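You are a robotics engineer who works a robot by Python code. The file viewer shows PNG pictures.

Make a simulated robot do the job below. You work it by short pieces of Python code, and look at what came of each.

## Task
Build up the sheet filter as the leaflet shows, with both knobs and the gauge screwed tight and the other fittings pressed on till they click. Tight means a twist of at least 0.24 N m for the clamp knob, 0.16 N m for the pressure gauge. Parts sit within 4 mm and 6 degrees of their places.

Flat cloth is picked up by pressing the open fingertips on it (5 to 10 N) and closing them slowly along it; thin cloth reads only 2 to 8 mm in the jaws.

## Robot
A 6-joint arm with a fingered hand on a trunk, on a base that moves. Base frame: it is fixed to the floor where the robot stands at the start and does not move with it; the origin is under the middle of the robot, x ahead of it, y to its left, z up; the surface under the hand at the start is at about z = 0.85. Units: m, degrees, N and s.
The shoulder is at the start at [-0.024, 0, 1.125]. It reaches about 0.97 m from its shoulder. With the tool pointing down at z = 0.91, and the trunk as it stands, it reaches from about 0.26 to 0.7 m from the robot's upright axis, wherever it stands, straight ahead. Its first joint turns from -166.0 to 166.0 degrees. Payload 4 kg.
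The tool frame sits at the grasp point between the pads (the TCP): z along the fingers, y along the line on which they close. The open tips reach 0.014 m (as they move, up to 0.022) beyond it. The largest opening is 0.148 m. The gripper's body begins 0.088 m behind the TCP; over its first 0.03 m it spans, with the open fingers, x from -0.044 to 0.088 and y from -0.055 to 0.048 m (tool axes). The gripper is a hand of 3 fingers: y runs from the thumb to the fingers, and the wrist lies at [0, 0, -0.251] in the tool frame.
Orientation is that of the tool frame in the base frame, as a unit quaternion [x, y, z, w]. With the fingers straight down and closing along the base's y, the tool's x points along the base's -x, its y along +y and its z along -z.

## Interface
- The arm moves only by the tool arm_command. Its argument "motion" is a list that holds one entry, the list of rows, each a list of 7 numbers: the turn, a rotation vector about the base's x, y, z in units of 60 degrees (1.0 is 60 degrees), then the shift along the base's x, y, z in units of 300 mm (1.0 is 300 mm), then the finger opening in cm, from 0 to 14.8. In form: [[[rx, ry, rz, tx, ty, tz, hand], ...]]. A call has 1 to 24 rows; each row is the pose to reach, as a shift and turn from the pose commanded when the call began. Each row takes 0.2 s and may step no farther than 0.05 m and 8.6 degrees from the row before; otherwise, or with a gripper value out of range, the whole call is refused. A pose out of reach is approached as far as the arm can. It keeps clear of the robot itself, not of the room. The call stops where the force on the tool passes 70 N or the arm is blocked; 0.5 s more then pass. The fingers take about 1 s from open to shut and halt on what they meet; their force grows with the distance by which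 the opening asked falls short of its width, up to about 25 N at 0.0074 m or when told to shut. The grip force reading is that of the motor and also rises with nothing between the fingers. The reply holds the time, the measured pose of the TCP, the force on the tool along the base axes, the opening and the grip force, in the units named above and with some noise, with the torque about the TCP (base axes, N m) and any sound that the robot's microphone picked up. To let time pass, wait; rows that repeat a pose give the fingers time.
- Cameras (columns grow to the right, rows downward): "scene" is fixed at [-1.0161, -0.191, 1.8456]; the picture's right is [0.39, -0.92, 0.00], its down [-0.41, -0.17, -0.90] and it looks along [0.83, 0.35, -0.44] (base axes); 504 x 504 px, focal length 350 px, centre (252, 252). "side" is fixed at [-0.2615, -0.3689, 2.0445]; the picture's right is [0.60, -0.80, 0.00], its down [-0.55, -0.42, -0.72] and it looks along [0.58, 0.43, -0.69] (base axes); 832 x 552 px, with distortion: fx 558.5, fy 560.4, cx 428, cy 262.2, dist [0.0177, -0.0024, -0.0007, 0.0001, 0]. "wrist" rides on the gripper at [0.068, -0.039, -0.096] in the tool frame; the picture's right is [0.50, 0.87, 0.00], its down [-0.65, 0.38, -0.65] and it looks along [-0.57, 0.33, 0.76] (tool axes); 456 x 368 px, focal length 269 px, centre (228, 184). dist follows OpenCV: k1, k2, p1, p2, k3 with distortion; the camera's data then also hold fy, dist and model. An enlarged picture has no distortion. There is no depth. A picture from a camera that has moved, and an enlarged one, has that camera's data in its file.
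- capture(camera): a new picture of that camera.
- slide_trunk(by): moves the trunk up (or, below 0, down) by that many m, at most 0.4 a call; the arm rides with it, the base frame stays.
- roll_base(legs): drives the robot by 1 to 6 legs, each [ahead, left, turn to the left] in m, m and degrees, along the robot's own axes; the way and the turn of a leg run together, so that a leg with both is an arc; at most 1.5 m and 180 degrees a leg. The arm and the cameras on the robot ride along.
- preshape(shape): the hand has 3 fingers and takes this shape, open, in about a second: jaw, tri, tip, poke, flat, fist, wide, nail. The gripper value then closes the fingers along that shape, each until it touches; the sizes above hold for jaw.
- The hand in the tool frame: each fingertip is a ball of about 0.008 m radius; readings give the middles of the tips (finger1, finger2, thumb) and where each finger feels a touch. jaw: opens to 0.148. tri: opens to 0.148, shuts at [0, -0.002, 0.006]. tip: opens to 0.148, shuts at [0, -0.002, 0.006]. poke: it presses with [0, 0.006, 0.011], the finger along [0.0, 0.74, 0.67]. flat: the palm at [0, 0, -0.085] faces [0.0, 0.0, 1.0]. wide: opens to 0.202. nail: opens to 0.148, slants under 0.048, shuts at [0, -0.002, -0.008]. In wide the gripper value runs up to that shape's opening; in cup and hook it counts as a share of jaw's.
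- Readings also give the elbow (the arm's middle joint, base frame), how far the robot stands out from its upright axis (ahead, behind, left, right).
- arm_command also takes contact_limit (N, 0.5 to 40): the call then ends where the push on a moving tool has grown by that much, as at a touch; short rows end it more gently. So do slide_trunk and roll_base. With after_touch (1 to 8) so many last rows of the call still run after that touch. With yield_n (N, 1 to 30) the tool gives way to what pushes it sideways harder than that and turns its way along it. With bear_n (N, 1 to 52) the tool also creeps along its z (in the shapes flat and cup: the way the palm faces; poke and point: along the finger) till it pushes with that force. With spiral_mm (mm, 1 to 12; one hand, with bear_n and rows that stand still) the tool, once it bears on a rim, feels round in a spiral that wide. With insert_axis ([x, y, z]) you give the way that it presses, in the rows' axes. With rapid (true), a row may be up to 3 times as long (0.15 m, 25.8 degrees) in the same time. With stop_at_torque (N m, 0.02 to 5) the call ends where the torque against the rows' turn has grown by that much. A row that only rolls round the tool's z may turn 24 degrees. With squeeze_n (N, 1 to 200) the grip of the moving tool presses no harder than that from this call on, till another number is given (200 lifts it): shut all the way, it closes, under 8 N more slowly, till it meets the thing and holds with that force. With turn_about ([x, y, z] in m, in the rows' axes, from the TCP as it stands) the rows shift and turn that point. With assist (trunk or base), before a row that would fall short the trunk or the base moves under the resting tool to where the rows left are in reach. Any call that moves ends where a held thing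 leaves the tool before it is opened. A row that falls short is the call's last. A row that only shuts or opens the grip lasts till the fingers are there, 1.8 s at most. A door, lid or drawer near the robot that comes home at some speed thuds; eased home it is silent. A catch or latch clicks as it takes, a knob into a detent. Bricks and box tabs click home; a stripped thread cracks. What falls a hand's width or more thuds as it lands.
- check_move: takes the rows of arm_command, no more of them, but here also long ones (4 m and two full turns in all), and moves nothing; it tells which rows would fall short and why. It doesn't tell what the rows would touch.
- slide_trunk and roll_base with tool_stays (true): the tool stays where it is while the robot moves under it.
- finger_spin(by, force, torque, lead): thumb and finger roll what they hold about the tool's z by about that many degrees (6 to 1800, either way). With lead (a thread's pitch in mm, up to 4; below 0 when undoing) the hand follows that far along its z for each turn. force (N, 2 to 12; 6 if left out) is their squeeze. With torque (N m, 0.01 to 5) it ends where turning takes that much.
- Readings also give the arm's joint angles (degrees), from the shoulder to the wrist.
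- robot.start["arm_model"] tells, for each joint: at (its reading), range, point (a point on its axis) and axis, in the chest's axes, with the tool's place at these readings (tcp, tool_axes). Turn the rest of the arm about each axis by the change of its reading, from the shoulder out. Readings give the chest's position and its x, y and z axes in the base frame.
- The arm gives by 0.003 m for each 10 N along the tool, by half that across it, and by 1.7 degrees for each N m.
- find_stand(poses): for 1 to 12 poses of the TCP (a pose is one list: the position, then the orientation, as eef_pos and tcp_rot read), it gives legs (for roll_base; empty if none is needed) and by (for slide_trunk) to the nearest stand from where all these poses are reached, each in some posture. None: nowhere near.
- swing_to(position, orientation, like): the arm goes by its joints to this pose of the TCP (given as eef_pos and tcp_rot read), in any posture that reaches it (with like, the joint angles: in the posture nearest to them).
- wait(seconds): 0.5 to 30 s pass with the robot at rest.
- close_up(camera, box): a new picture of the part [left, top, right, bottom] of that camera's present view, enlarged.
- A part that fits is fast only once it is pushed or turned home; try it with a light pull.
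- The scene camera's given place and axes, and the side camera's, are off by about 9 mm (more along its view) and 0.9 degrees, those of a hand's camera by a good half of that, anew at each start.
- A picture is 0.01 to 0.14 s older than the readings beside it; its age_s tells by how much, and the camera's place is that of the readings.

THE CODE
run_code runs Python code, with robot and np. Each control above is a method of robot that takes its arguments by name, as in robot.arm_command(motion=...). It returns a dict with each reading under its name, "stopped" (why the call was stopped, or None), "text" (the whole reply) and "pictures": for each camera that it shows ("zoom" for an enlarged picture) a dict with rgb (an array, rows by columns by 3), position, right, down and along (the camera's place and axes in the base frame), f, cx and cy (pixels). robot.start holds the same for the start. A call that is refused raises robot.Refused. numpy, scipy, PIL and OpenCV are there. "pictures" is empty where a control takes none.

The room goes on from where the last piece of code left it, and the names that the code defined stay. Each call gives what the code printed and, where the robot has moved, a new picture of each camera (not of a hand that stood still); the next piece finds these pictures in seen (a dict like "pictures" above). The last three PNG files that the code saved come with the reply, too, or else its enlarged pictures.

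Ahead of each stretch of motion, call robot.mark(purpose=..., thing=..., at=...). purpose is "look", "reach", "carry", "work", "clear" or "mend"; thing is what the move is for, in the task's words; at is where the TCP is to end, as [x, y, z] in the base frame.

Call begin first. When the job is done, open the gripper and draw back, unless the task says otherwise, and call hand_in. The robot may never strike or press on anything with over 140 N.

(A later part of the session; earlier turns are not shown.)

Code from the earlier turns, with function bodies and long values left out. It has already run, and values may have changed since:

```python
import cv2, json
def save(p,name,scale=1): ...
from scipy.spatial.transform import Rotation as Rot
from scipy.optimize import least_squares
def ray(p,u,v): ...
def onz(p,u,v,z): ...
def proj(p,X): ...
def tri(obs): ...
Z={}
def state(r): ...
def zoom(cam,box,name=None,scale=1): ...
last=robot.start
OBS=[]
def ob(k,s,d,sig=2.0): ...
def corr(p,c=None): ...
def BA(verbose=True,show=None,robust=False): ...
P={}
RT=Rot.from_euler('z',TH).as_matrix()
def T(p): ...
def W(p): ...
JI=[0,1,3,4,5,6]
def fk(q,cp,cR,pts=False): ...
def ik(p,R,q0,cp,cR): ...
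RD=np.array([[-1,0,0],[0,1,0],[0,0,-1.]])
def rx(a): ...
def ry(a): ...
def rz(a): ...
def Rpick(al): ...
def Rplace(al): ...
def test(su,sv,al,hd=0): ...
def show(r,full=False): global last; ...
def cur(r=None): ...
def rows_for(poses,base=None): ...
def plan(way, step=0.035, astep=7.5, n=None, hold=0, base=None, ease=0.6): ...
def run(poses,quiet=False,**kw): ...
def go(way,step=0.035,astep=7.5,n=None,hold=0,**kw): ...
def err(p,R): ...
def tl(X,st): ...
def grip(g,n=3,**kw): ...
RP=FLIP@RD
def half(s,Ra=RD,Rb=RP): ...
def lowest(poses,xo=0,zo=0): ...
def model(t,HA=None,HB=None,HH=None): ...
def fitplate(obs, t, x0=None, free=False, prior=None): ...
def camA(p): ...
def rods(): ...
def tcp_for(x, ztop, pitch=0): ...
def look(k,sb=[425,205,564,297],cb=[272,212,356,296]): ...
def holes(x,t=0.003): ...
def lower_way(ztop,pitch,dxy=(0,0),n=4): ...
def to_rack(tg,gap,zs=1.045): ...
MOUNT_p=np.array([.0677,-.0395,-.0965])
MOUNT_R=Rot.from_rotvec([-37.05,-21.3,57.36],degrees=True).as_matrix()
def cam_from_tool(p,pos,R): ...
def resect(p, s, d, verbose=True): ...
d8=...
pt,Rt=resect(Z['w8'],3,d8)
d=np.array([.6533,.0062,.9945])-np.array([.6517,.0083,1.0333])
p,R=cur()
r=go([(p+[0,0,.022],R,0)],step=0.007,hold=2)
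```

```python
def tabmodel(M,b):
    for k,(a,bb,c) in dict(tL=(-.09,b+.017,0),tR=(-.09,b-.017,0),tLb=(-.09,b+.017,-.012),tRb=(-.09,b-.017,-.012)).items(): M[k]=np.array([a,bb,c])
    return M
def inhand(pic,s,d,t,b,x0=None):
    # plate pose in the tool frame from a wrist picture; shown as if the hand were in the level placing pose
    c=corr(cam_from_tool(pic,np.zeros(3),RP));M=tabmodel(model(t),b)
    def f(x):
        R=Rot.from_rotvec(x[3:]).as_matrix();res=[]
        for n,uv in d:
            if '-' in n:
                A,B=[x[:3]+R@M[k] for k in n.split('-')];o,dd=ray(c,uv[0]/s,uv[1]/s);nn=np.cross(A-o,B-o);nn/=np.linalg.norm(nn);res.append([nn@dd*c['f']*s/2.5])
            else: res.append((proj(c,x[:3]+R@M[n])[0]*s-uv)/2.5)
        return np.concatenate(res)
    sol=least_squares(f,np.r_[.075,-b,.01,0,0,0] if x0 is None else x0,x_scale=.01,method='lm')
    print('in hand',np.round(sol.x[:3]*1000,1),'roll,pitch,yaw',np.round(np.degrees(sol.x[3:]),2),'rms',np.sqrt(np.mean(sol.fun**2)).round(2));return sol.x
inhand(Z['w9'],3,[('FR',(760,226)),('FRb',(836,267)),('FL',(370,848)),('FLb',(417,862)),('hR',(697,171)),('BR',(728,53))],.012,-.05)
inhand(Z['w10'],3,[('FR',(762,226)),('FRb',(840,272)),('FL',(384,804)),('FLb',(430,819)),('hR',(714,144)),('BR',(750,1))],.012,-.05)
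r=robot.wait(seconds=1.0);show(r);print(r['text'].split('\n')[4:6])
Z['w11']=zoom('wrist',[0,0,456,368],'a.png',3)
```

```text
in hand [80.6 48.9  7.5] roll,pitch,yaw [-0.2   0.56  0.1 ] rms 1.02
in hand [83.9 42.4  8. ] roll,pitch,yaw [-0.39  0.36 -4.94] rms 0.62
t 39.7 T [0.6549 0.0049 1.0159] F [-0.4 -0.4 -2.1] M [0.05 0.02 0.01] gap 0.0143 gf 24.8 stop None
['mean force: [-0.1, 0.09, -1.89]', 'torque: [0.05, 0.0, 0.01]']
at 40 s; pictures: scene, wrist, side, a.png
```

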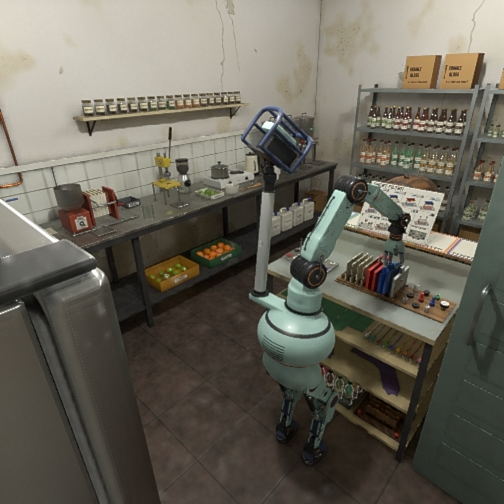

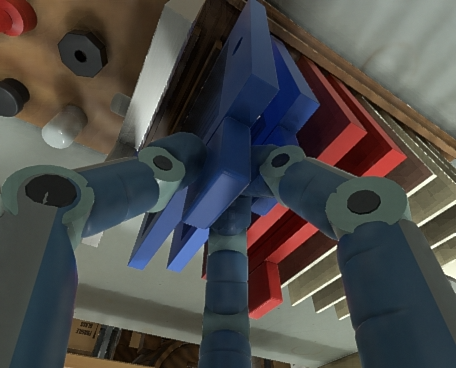

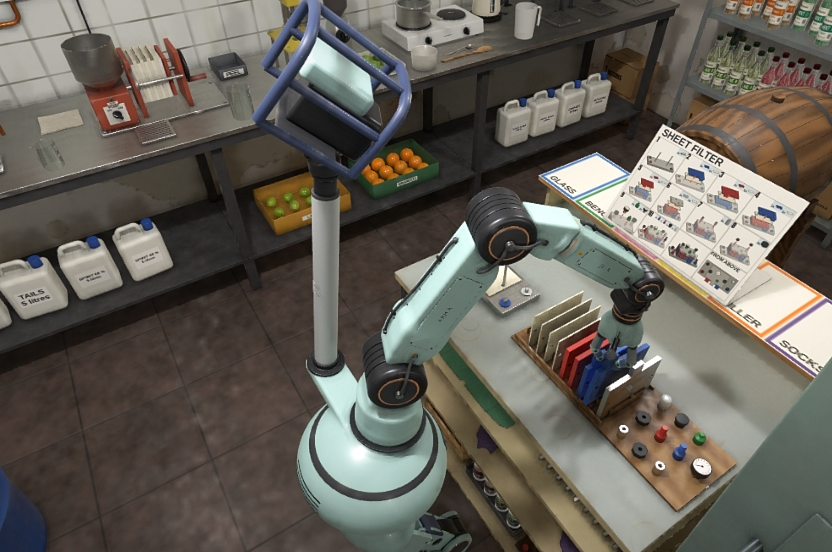

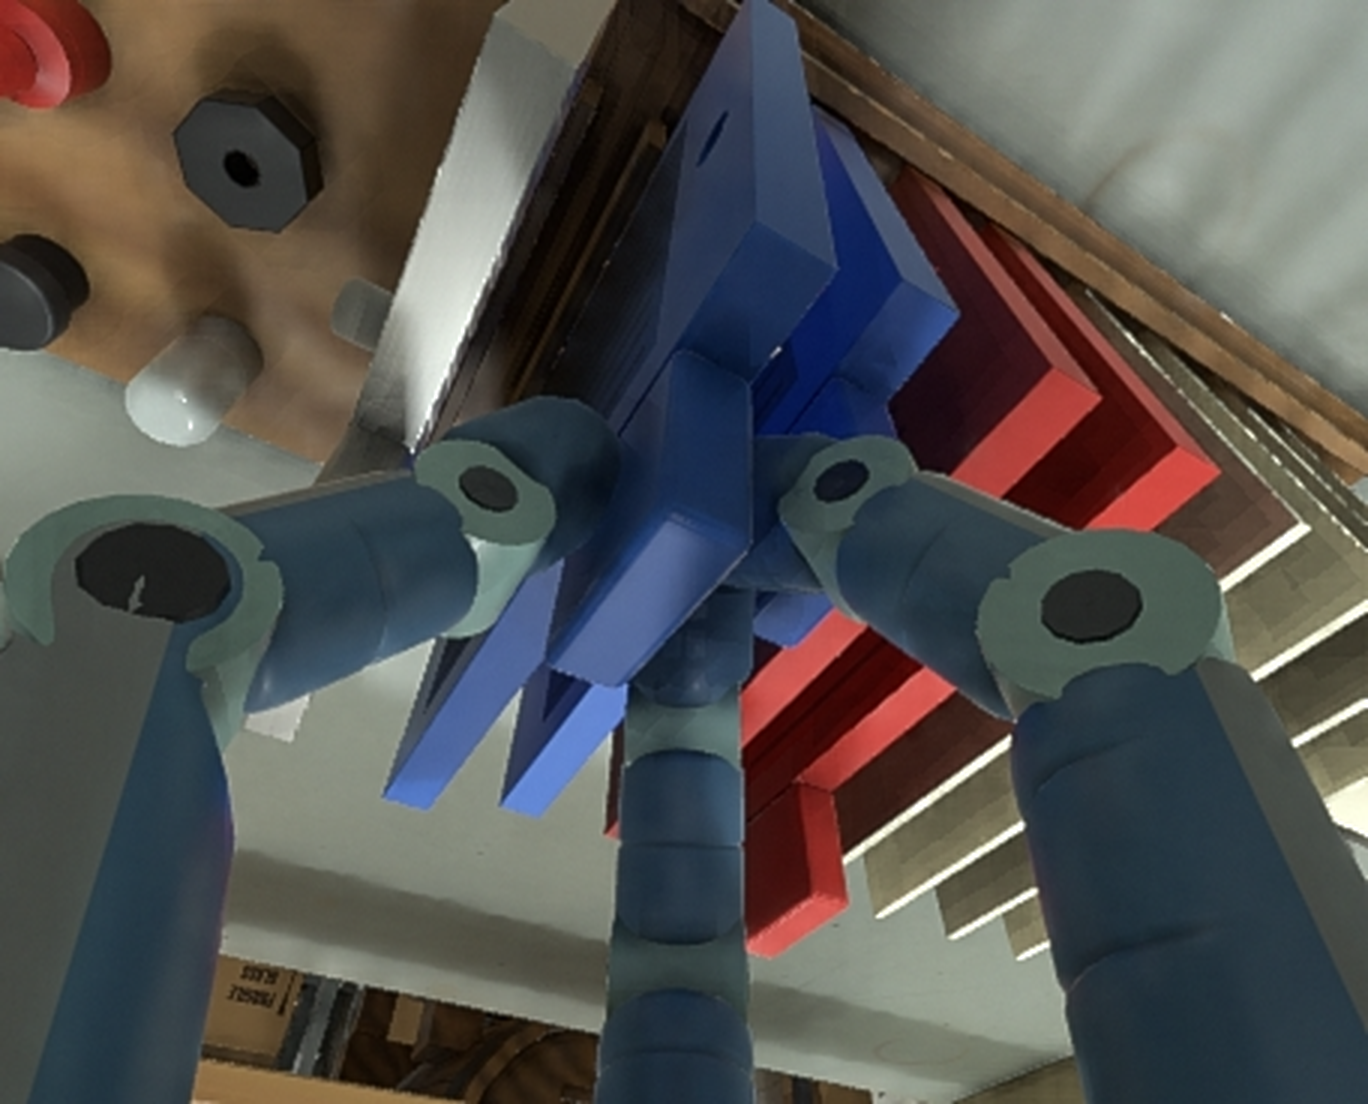

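```python
p,R=cur()
r=go([([p[0],p[1]-.0005,1.165],R,0)],step=0.025)
Z['w12']=zoom('wrist',[0,0,456,368],'a.png',3)
Z['si12']=zoom('side',[560,255,700,400],'c.png',1.6)
print([np.round(half(s).T@[0,0,-1],2) for s in (0,.25,.5,.75,1)])
```

```text
t 41.5 T [0.656  0.0069 1.1629] F [-0.5  0.1 -2.1] M [0.04 0.07 0.03] gap 0.0144 gf 25.1 stop None
    fingertips: [[0.0071, 0.0048, 0.0029], [-0.0064, 0.0052, 0.0035], [0.0005, -0.016, 0.0062]] | touch: [[0.0054, 0.0016, 0.005], [-0.0052, 0.0014, 0.0047], [-0.0002, -0.012, 0.006]] | joints allow a turn about the tool's z of: [280.0, -60.0]
[array([0., 0., 1.]), array([0.24, 0.33, 0.91]), array([0.33, 0.67, 0.67]), array([0.24, 0.91, 0.33]), array([0., 1., 0.])]
at 42 s; pictures: scene, wrist, side, a.png, c.png
```

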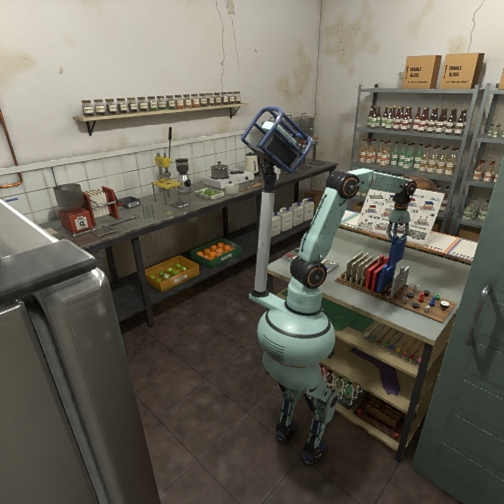

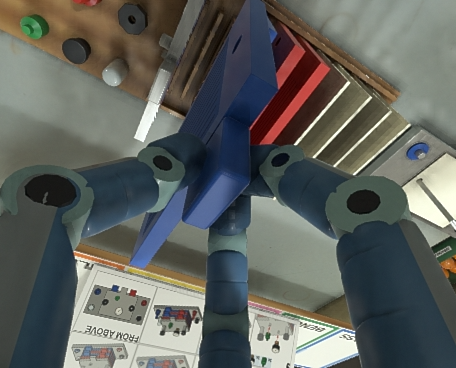

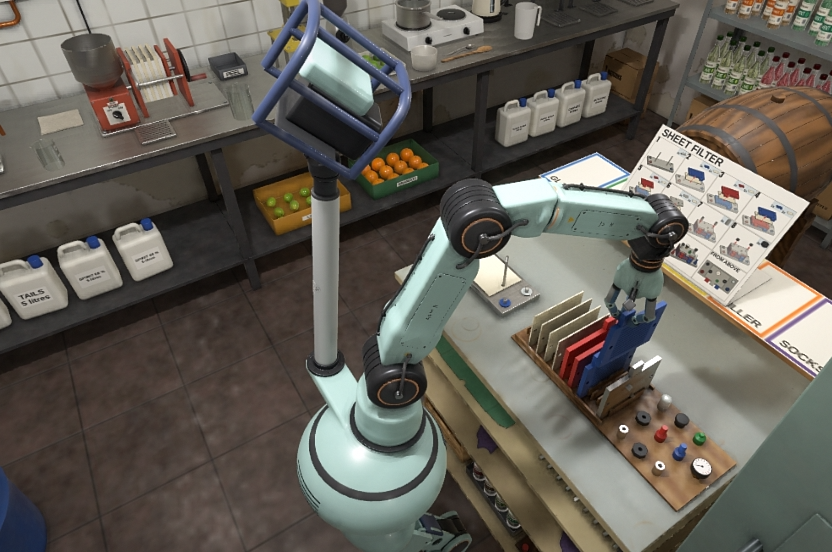

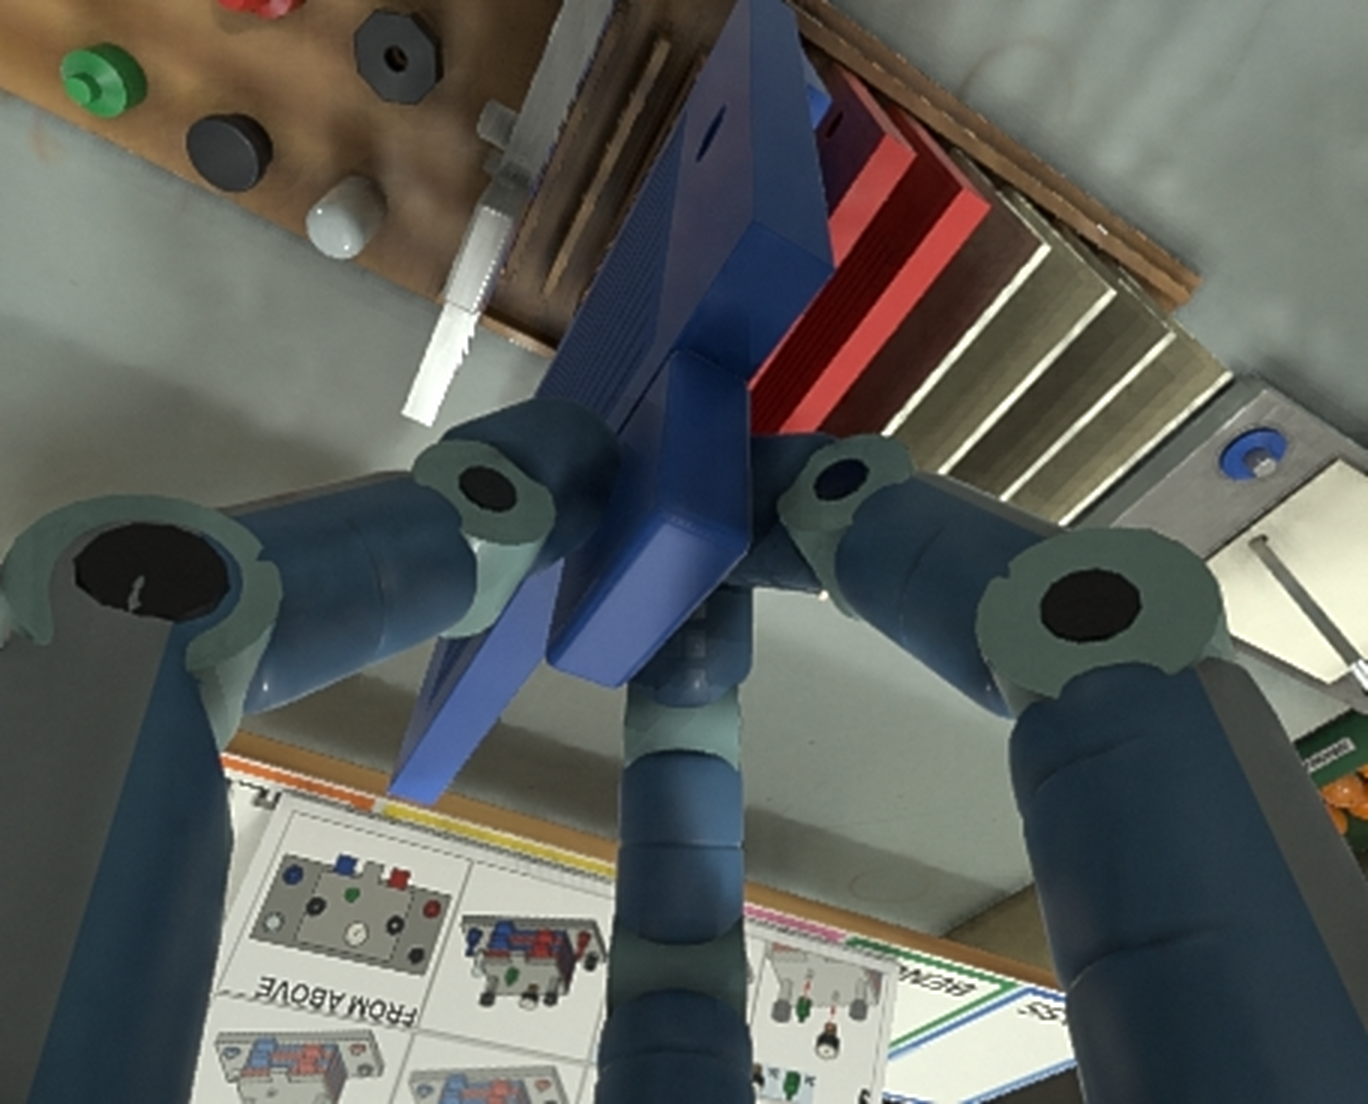

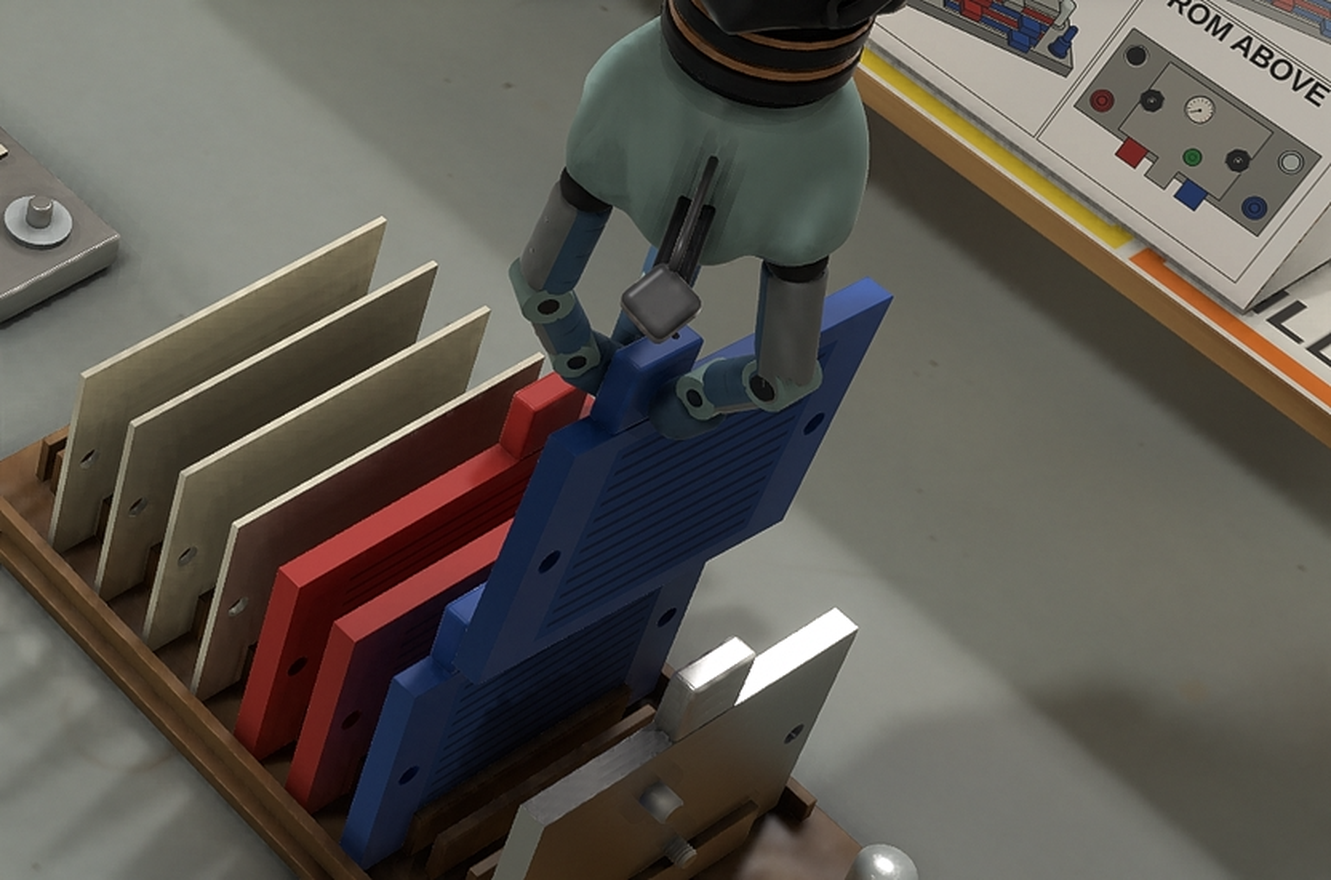

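```python
def ori(a,b,yaw=0,pitch=0): return rz((90+yaw)*a)@rx(-(90+pitch)*b)@RD
def joints(ps):
    cp=T(last['chest position']);cR=RT.T@np.array(last['chest axes']).T;q=np.array(last['joint angles'])[JI];out=[]
    for p,R,g in ps:
        q,e=ik(p,R,q,cp,cR);out.append(q)
    out=np.array(out);print('max joint step',np.abs(np.diff(out,axis=0)).max(0).round(),'min|J5|',np.abs(out[:,4]).min().round(),'end',out[-1].round(),round(e,4))
def carry_way(p0,end,yaw,pitch,zt=1.185):
    S=[(.12,.15,.12),(.3,.36,.3),(.55,.6,.55),(.8,.82,.8)]
    zs=[zt,zt,zt-.02,.5*(zt+end[2])-.0]
    way=[([p0[0]+(end[0]-p0[0])*s,p0[1]+(end[1]-p0[1])*s,z],ori(a,b,yaw,pitch),0) for (s,a,b),z in zip(S,zs)]
    return way+[(end,ori(1,1,yaw,pitch),0)]
def lowest(poses,xo,zo):
    C=np.array([[xo+a,0,zo+b] for a in(-.085,.085) for b in (0,.12)])
    return [round(float((p+C@R.T)[:,2].min()),3) for p,R,g in poses]
p,R=cur()
ps=plan(carry_way(p,np.array([.608,.444,1.05]),5.5,3),astep=6.5,hold=1);print(len(ps),lowest(ps,-.045,.025));joints(ps)
r=run(ps)
look('13',[425,195,564,287],[272,205,356,289])
```

```text
25 [1.022, 1.032, 1.04, 1.043, 1.045, 1.048, 1.052, 1.056, 1.06, 1.063, 1.066, 1.069, 1.072, 1.075, 1.077, 1.078, 1.079, 1.079, 1.079, 1.076, 1.072, 1.067, 1.058, 1.051, 1.051]
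max joint step [5. 7. 4. 8. 7. 8.] min|J5| 55.0 end [ -54.   37.  141. -132.   99.   -3.] 0.0
t 44.7 T [0.6316 0.2312 1.1728] F [ 1.3 -0.  -1.8] M [-0.02  0.13 -0.01] gap 0.0143 gf 25.0 stop None
    fingertips: [[0.0071, 0.0048, 0.0029], [-0.0051, 0.0051, 0.0038], [0.0005, -0.016, 0.0062]] | touch: [[0.0048, 0.0017, 0.0057], [-0.0039, 0.0016, 0.0074], [-0.0001, -0.0121, 0.0052]] | joints allow a turn about the tool's z of: [240.0, -100.0]
t 47.2 T [0.6071 0.4421 1.0513] F [-0.3  0.8 -1.7] M [-0.06  0.18  0.  ] gap 0.0147 gf 25.3 stop None
    fingertips: [[0.0065, 0.0052, 0.0045], [-0.0052, 0.0064, 0.0036], [0.0, -0.0157, 0.005]] | touch: [[0.0065, 0.0013, 0.0073], [-0.0041, 0.002, 0.0057], [0.0004, -0.0122, 0.0045]] | joints allow a turn about the tool's z of: [170.0, -170.0]
at 47 s; pictures: scene, wrist, side, a.png, b.png, c.png
```

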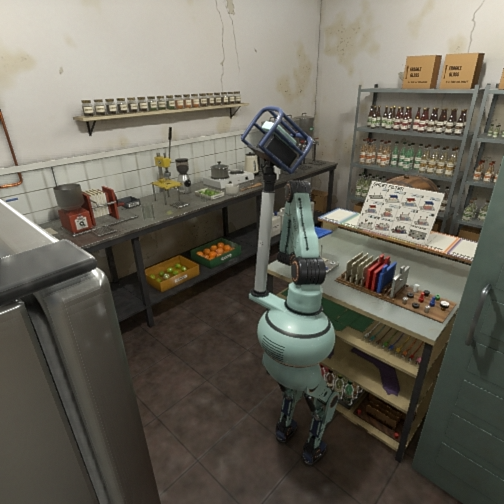

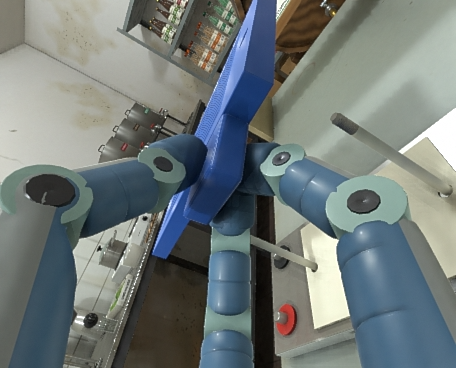

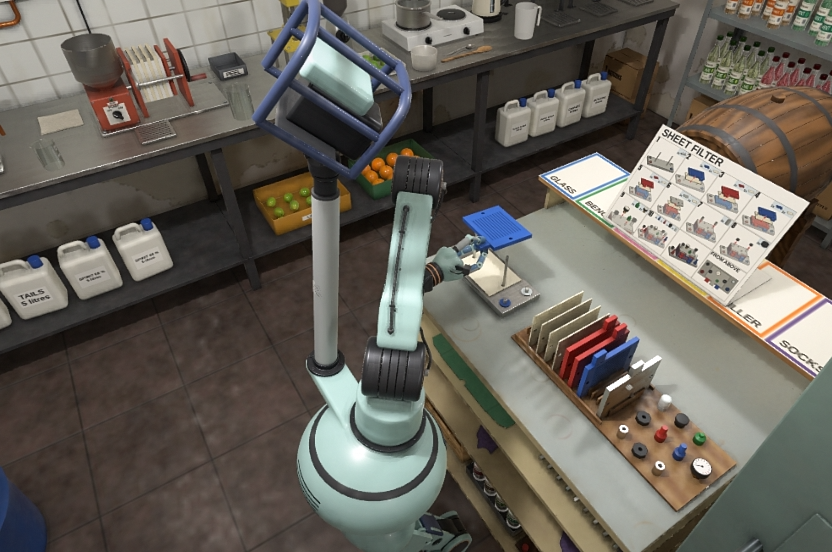

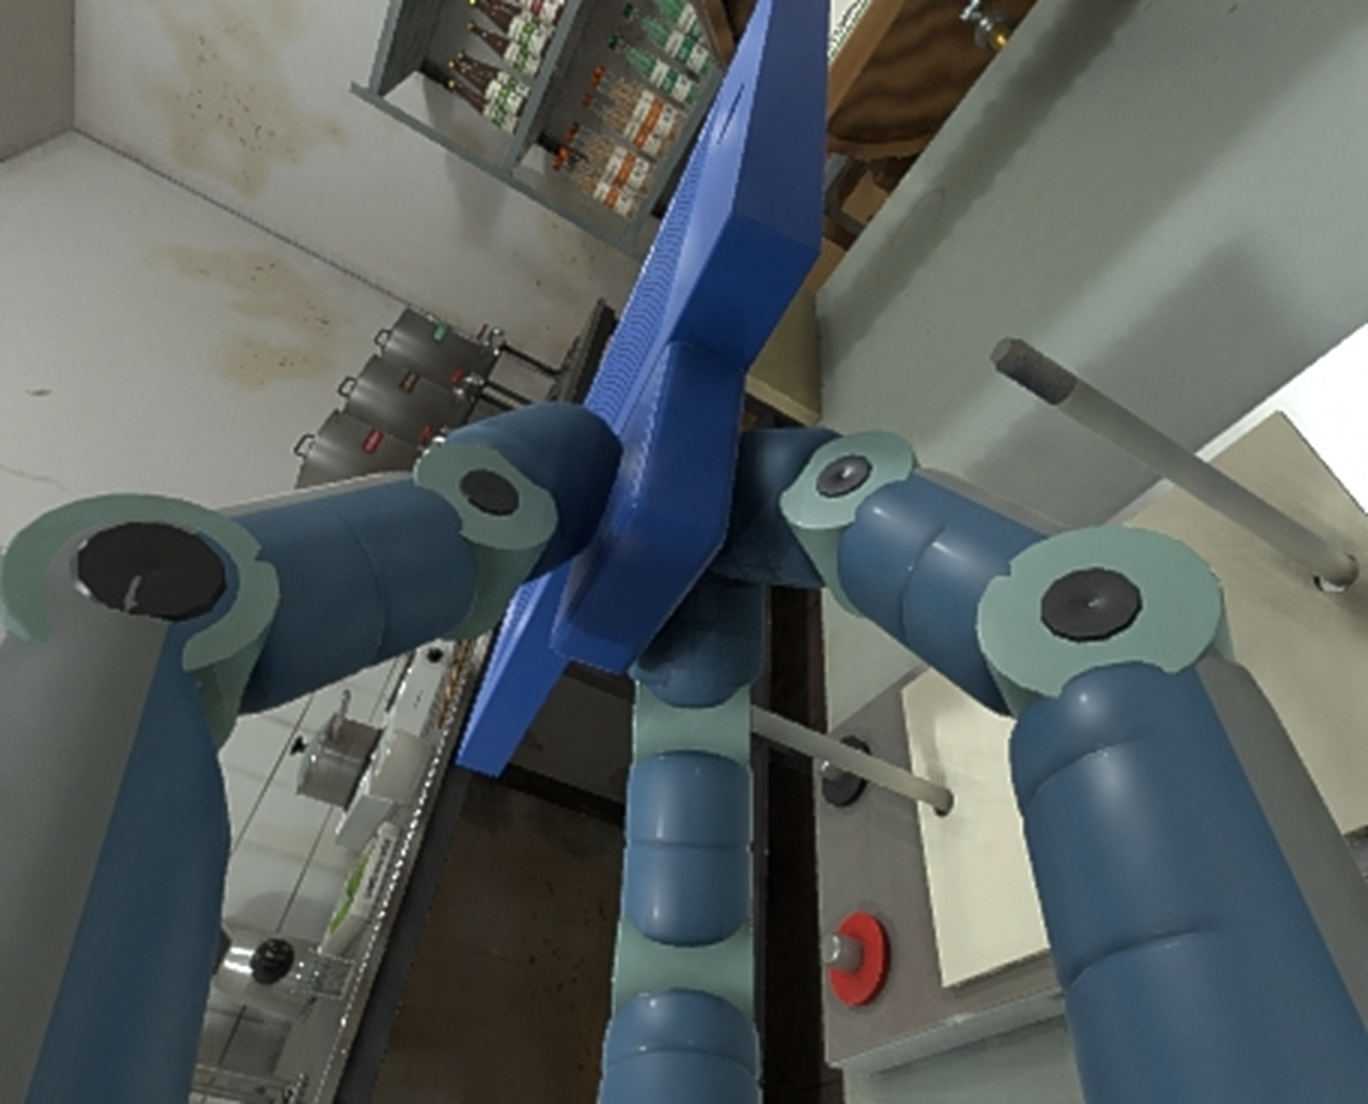

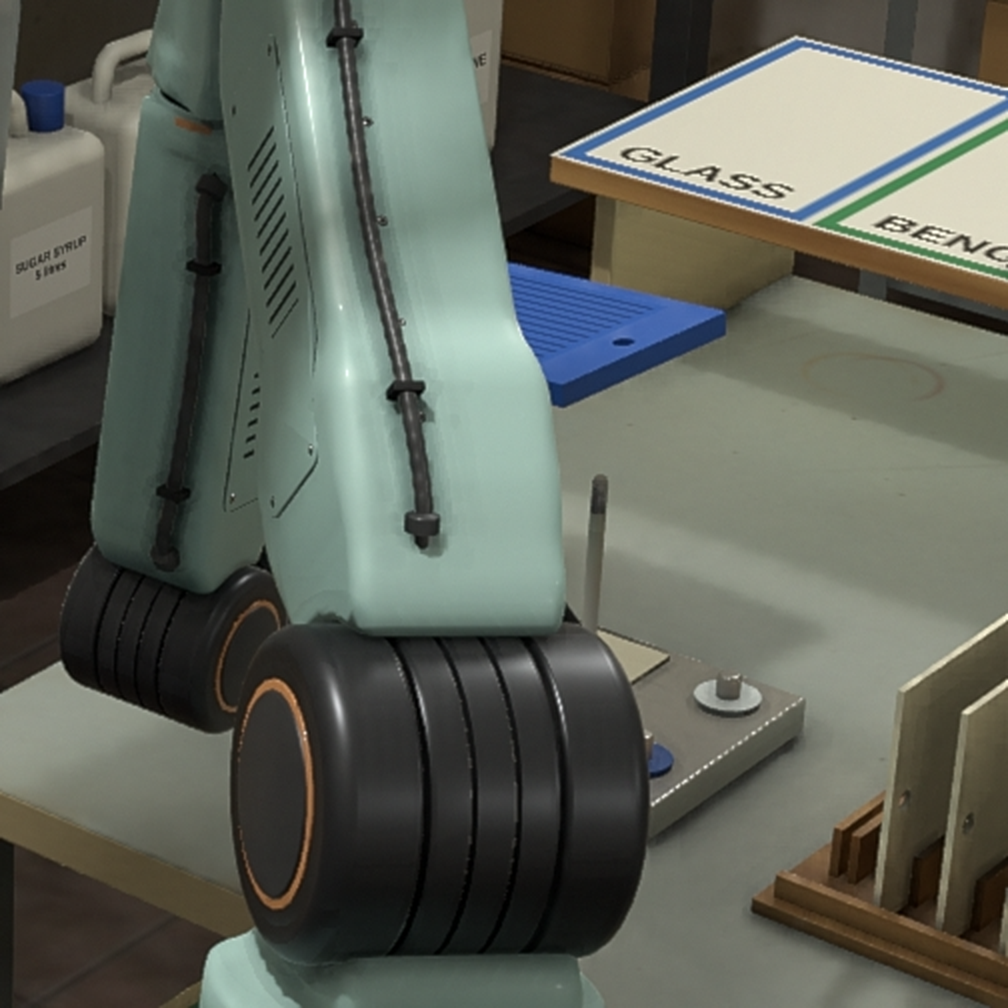

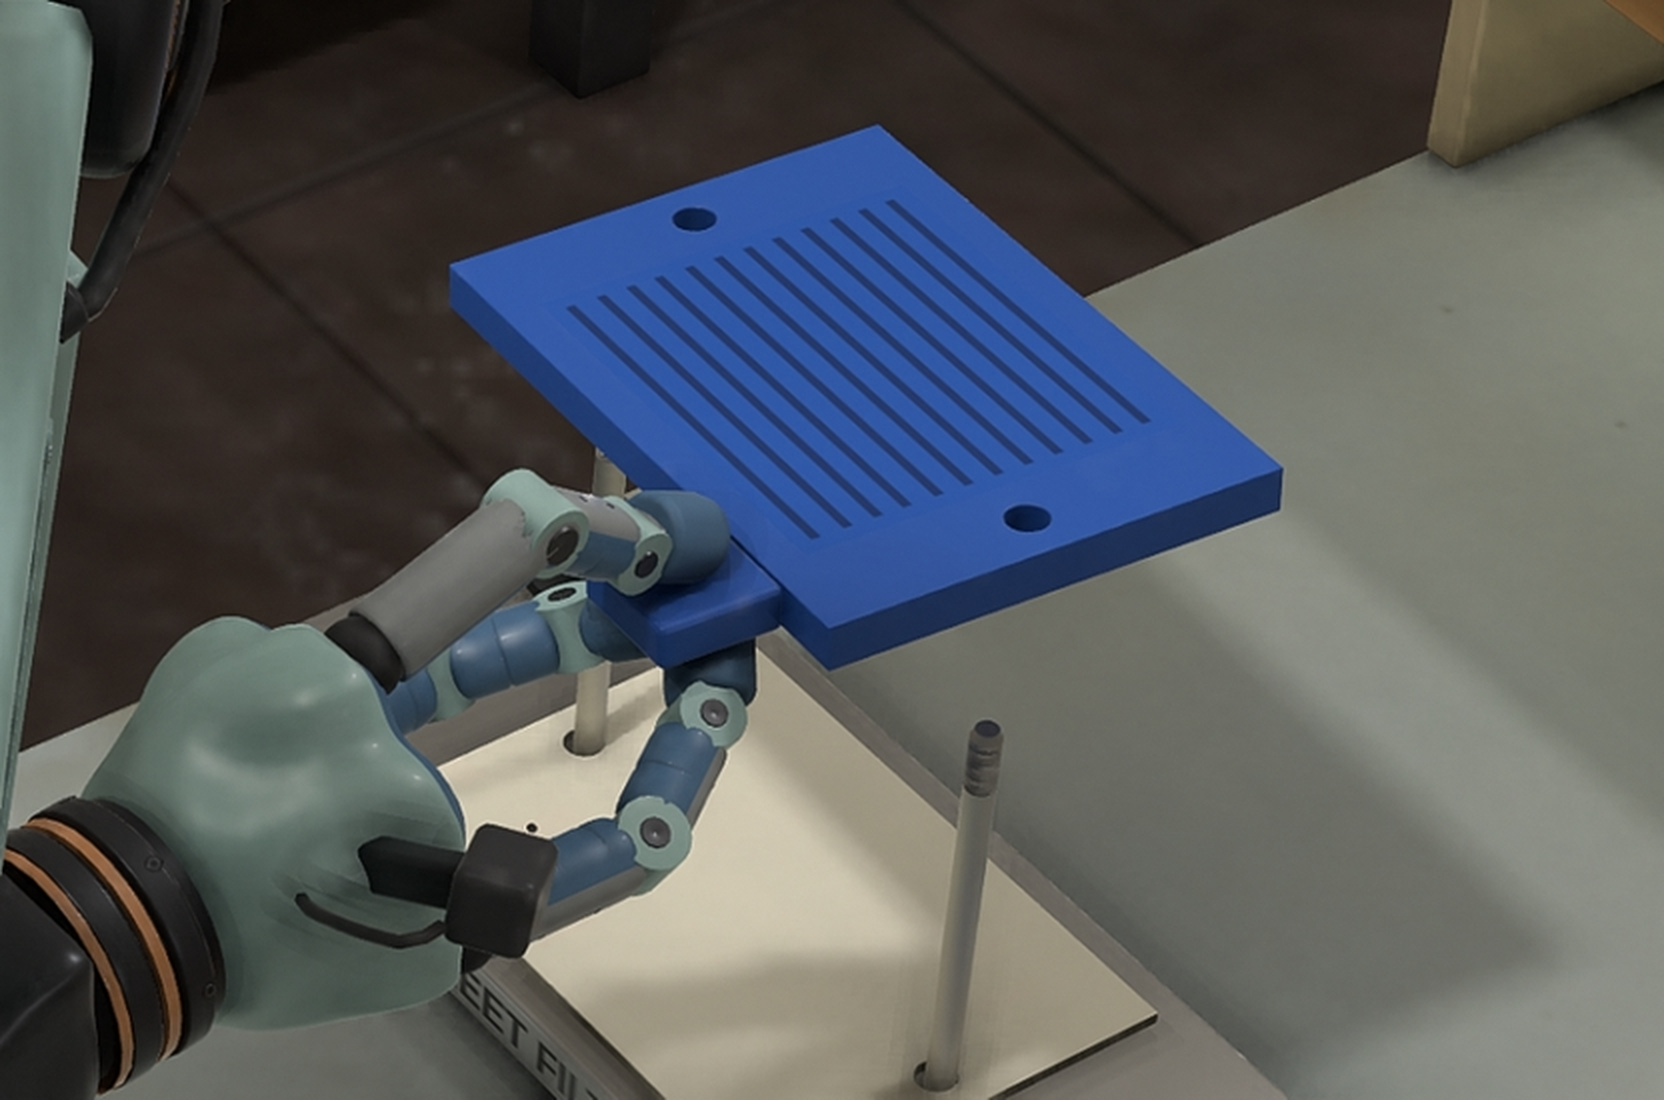

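```python
a,b,c=Z['si13'],Z['sc13'],Z['w13']
o=[(a,2,'FL',450,265,1.5),(a,2,'BL',878,124,1.5),(a,2,'BR',1283,468,1.5),(a,2,'FR',831,629,1.5),(a,2,'hL',694.5,219,1),(a,2,'hR',1027.5,518,1),(a,2,'FLb',450,306,2),(a,2,'BRb',1280,510,2),(a,2,'FRb',830,671,2),
 (b,2,'BR',725,311,1.5),(b,2,'FRb',561,407,1.5),(b,2,'hR',623,342,1),(c,3,'FL',456,765,3),(c,3,'FLb',497,777,3),(c,3,'FR',737,211,3),(c,3,'FRb',821,252,3),(c,3,'hR',730,114,4)]
x=fitplate(o,.012,x0=np.r_[cur()[0]+[.08,.05,0],0,0,0]);holes(x,.012)
print(proj(corr(c),P['rodR'])*3,(1000,352),proj(corr(c),P['sred'])*3)
p,R=tcp_for(x,0.9869+.012+.008);print(p,np.degrees(Rot.from_matrix(R@RP.T).as_rotvec()))
joints([(p,R,0),(p-[0,0,.05],R,0),(p-[0,0,.1],R,0)])
```

```text
pose [0.6927 0.4829 1.0552] [-6.322   0.4862 -5.5847] [] sd [0.24 0.24 0.25] [0.09 0.15 0.08]
res [-1.7 -1.6  0.4  0.7  1.  -0.2 -2.  -2.  -0.9 -0.9 -0.6 -1.2 -1.  -0.5  0.5  0.7 -1.6 -0.4  1.4  0.5  1.7 -0.   1.1 -0.8  2.2 -0.7  2.9 -0.3  0.5 -1.4  3.1
  0.   2.4 -0.6]
hL minus rod, mm [  9.5 -14.1  48.4]
hR minus rod, mm [ -6.3 -12.1  64.3]
[[1012.362   351.4899]] (1000, 352) [[837.2379 948.3243]]
[0.6104 0.4455 0.9974] [ 6.6472 -3.6144 11.6472]
max joint step [1. 9. 6. 0. 4. 3.] min|J5| 107.0 end [ -47.   65.  129. -141.  113.   14.] 0.0
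at 47 s; pictures: none, as the robot has not moved
```

```python
from scipy import ndimage as ndi
def find_hole(pic,X,rad=0.0054,dbg=None):
    c=corr(pic);uv=proj(c,W(X))[0];rp=rad*c['f']/((W(X)-c['position'])@c['along'])
    n=int(rp*2.4)+2;u0,v0=int(uv[0])-n,int(uv[1])-n
    im=pic['rgb'][v0:v0+2*n,u0:u0+2*n].astype(np.float32);k=4
    im=cv2.resize(im,None,fx=k,fy=k,interpolation=cv2.INTER_CUBIC)
    yy,xx=np.mgrid[:im.shape[0],:im.shape[1]];rr=np.hypot(xx-n*k,(yy-n*k)/0.7)/k/rp
    bg=np.median(im[(rr>1.2)&(rr<1.9)],axis=0);d=np.linalg.norm(im-bg,axis=2)
    th=0.5*np.percentile(d[rr<0.9],45)
    m=ndi.binary_fill_holes(ndi.binary_opening(d>th,iterations=2));lab,nl=ndi.label(m)
    best=max(range(1,nl+1),key=lambda i:((lab==i)&(rr<1)).sum())
    cn=max(cv2.findContours((lab==best).astype(np.uint8),cv2.RETR_EXTERNAL,cv2.CHAIN_APPROX_NONE)[0],key=len)
    (x,y),(A,B),ang=cv2.fitEllipse(cn)
    res=np.array([u0+(x+.5)/k,v0+(y+.5)/k])
    print('hole',pic['cam'],np.round(res,1),'pred',np.round(uv,1),'size mm',round(max(A,B)/k/rp*rad*1000,1),round(min(A,B)/k/rp*rad*1000,1))
    return res
def hold_from(x):
    p,R=cur();return R.T@(x[:3]-p),R.T@Rot.from_rotvec(x[3:6]).as_matrix()
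def pred(H):
    p,R=cur();return np.r_[p+R@H[0],Rot.from_matrix(R@H[1]).as_rotvec()]
def refit(H,t,k):
    x0=pred(H);M=model(t);R=Rot.from_rotvec(x0[3:]).as_matrix();o=[]
    for pic,h in((Z['si'+k],'hL'),(Z['si'+k],'hR'),(Z['sc'+k],'hR')):
        try:o.append((pic,1,h,*find_hole(pic,x0[:3]+R@M[h]),0.4))
        except Exception as e: print('no hole',e)
    x=fitplate(o,t,x0=x0,prior=np.r_[.0015,.0015,.001,np.radians([.3,.3,.7])]);holes(x,t);return x
H=hold_from(x);INH=H[0]
p,R=tcp_for(x,0.9869+.012+.009)
r=go([(p+[-.002,0,.02],half(.85,cur()[1],R),0),(p,R,0)],step=0.018,astep=4,hold=2);err(p,R);print(r['joint angles'])
look('14')
x=refit(H,.012,'14')
```

```text
t 48.5 T [0.6102 0.4443 0.998 ] F [ 0.3 -0.8 -1.5] M [-0.09  0.16 -0.01] gap 0.0147 gf 25.2 stop None
    mean force: [0.05, 0.06, -2.01] | fingertips: [[0.0065, 0.0052, 0.0045], [-0.0052, 0.0064, 0.0036], [0.0, -0.0157, 0.005]] | touch: [[0.006, 0.0009, 0.007], [-0.0043, 0.0018, 0.0065], [0.0004, -0.0115, 0.0052]] | joints allow a turn about the tool's z of: [160.0, -180.0]
err mm [-0.14 -1.18 -0.35] deg [-0.17 -0.37  0.34]
[-48.8, 47.5, 0.0, 139.6, -141.6, 107.5, 9.0]
hole side [308.5 106.8] pred [309.4 108.1] size mm 10.4 6.5
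hole side [495.6 271.3] pred [497.9 272.6] size mm 10.5 6.9
hole scene [300.6 177.1] pred [302.2 177.2] size mm 10.9 4.5
pose [0.6905 0.4954 1.0077] [-0.2168 -0.3669  0.8222] [] sd [0.44 0.48 0.52] [0.13 0.3  0.14]
res [-0.1 -0.1 -0.1  0.1  0.6 -0.1  0.1  0.9 -0.2 -0.2 -0.  -0.4]
hL minus rod, mm [-0.4  0.5  8.5]
hR minus rod, mm [-0.2  0.9  9.1]
at 49 s; pictures: scene, wrist, side, a.png, b.png, c.png
```

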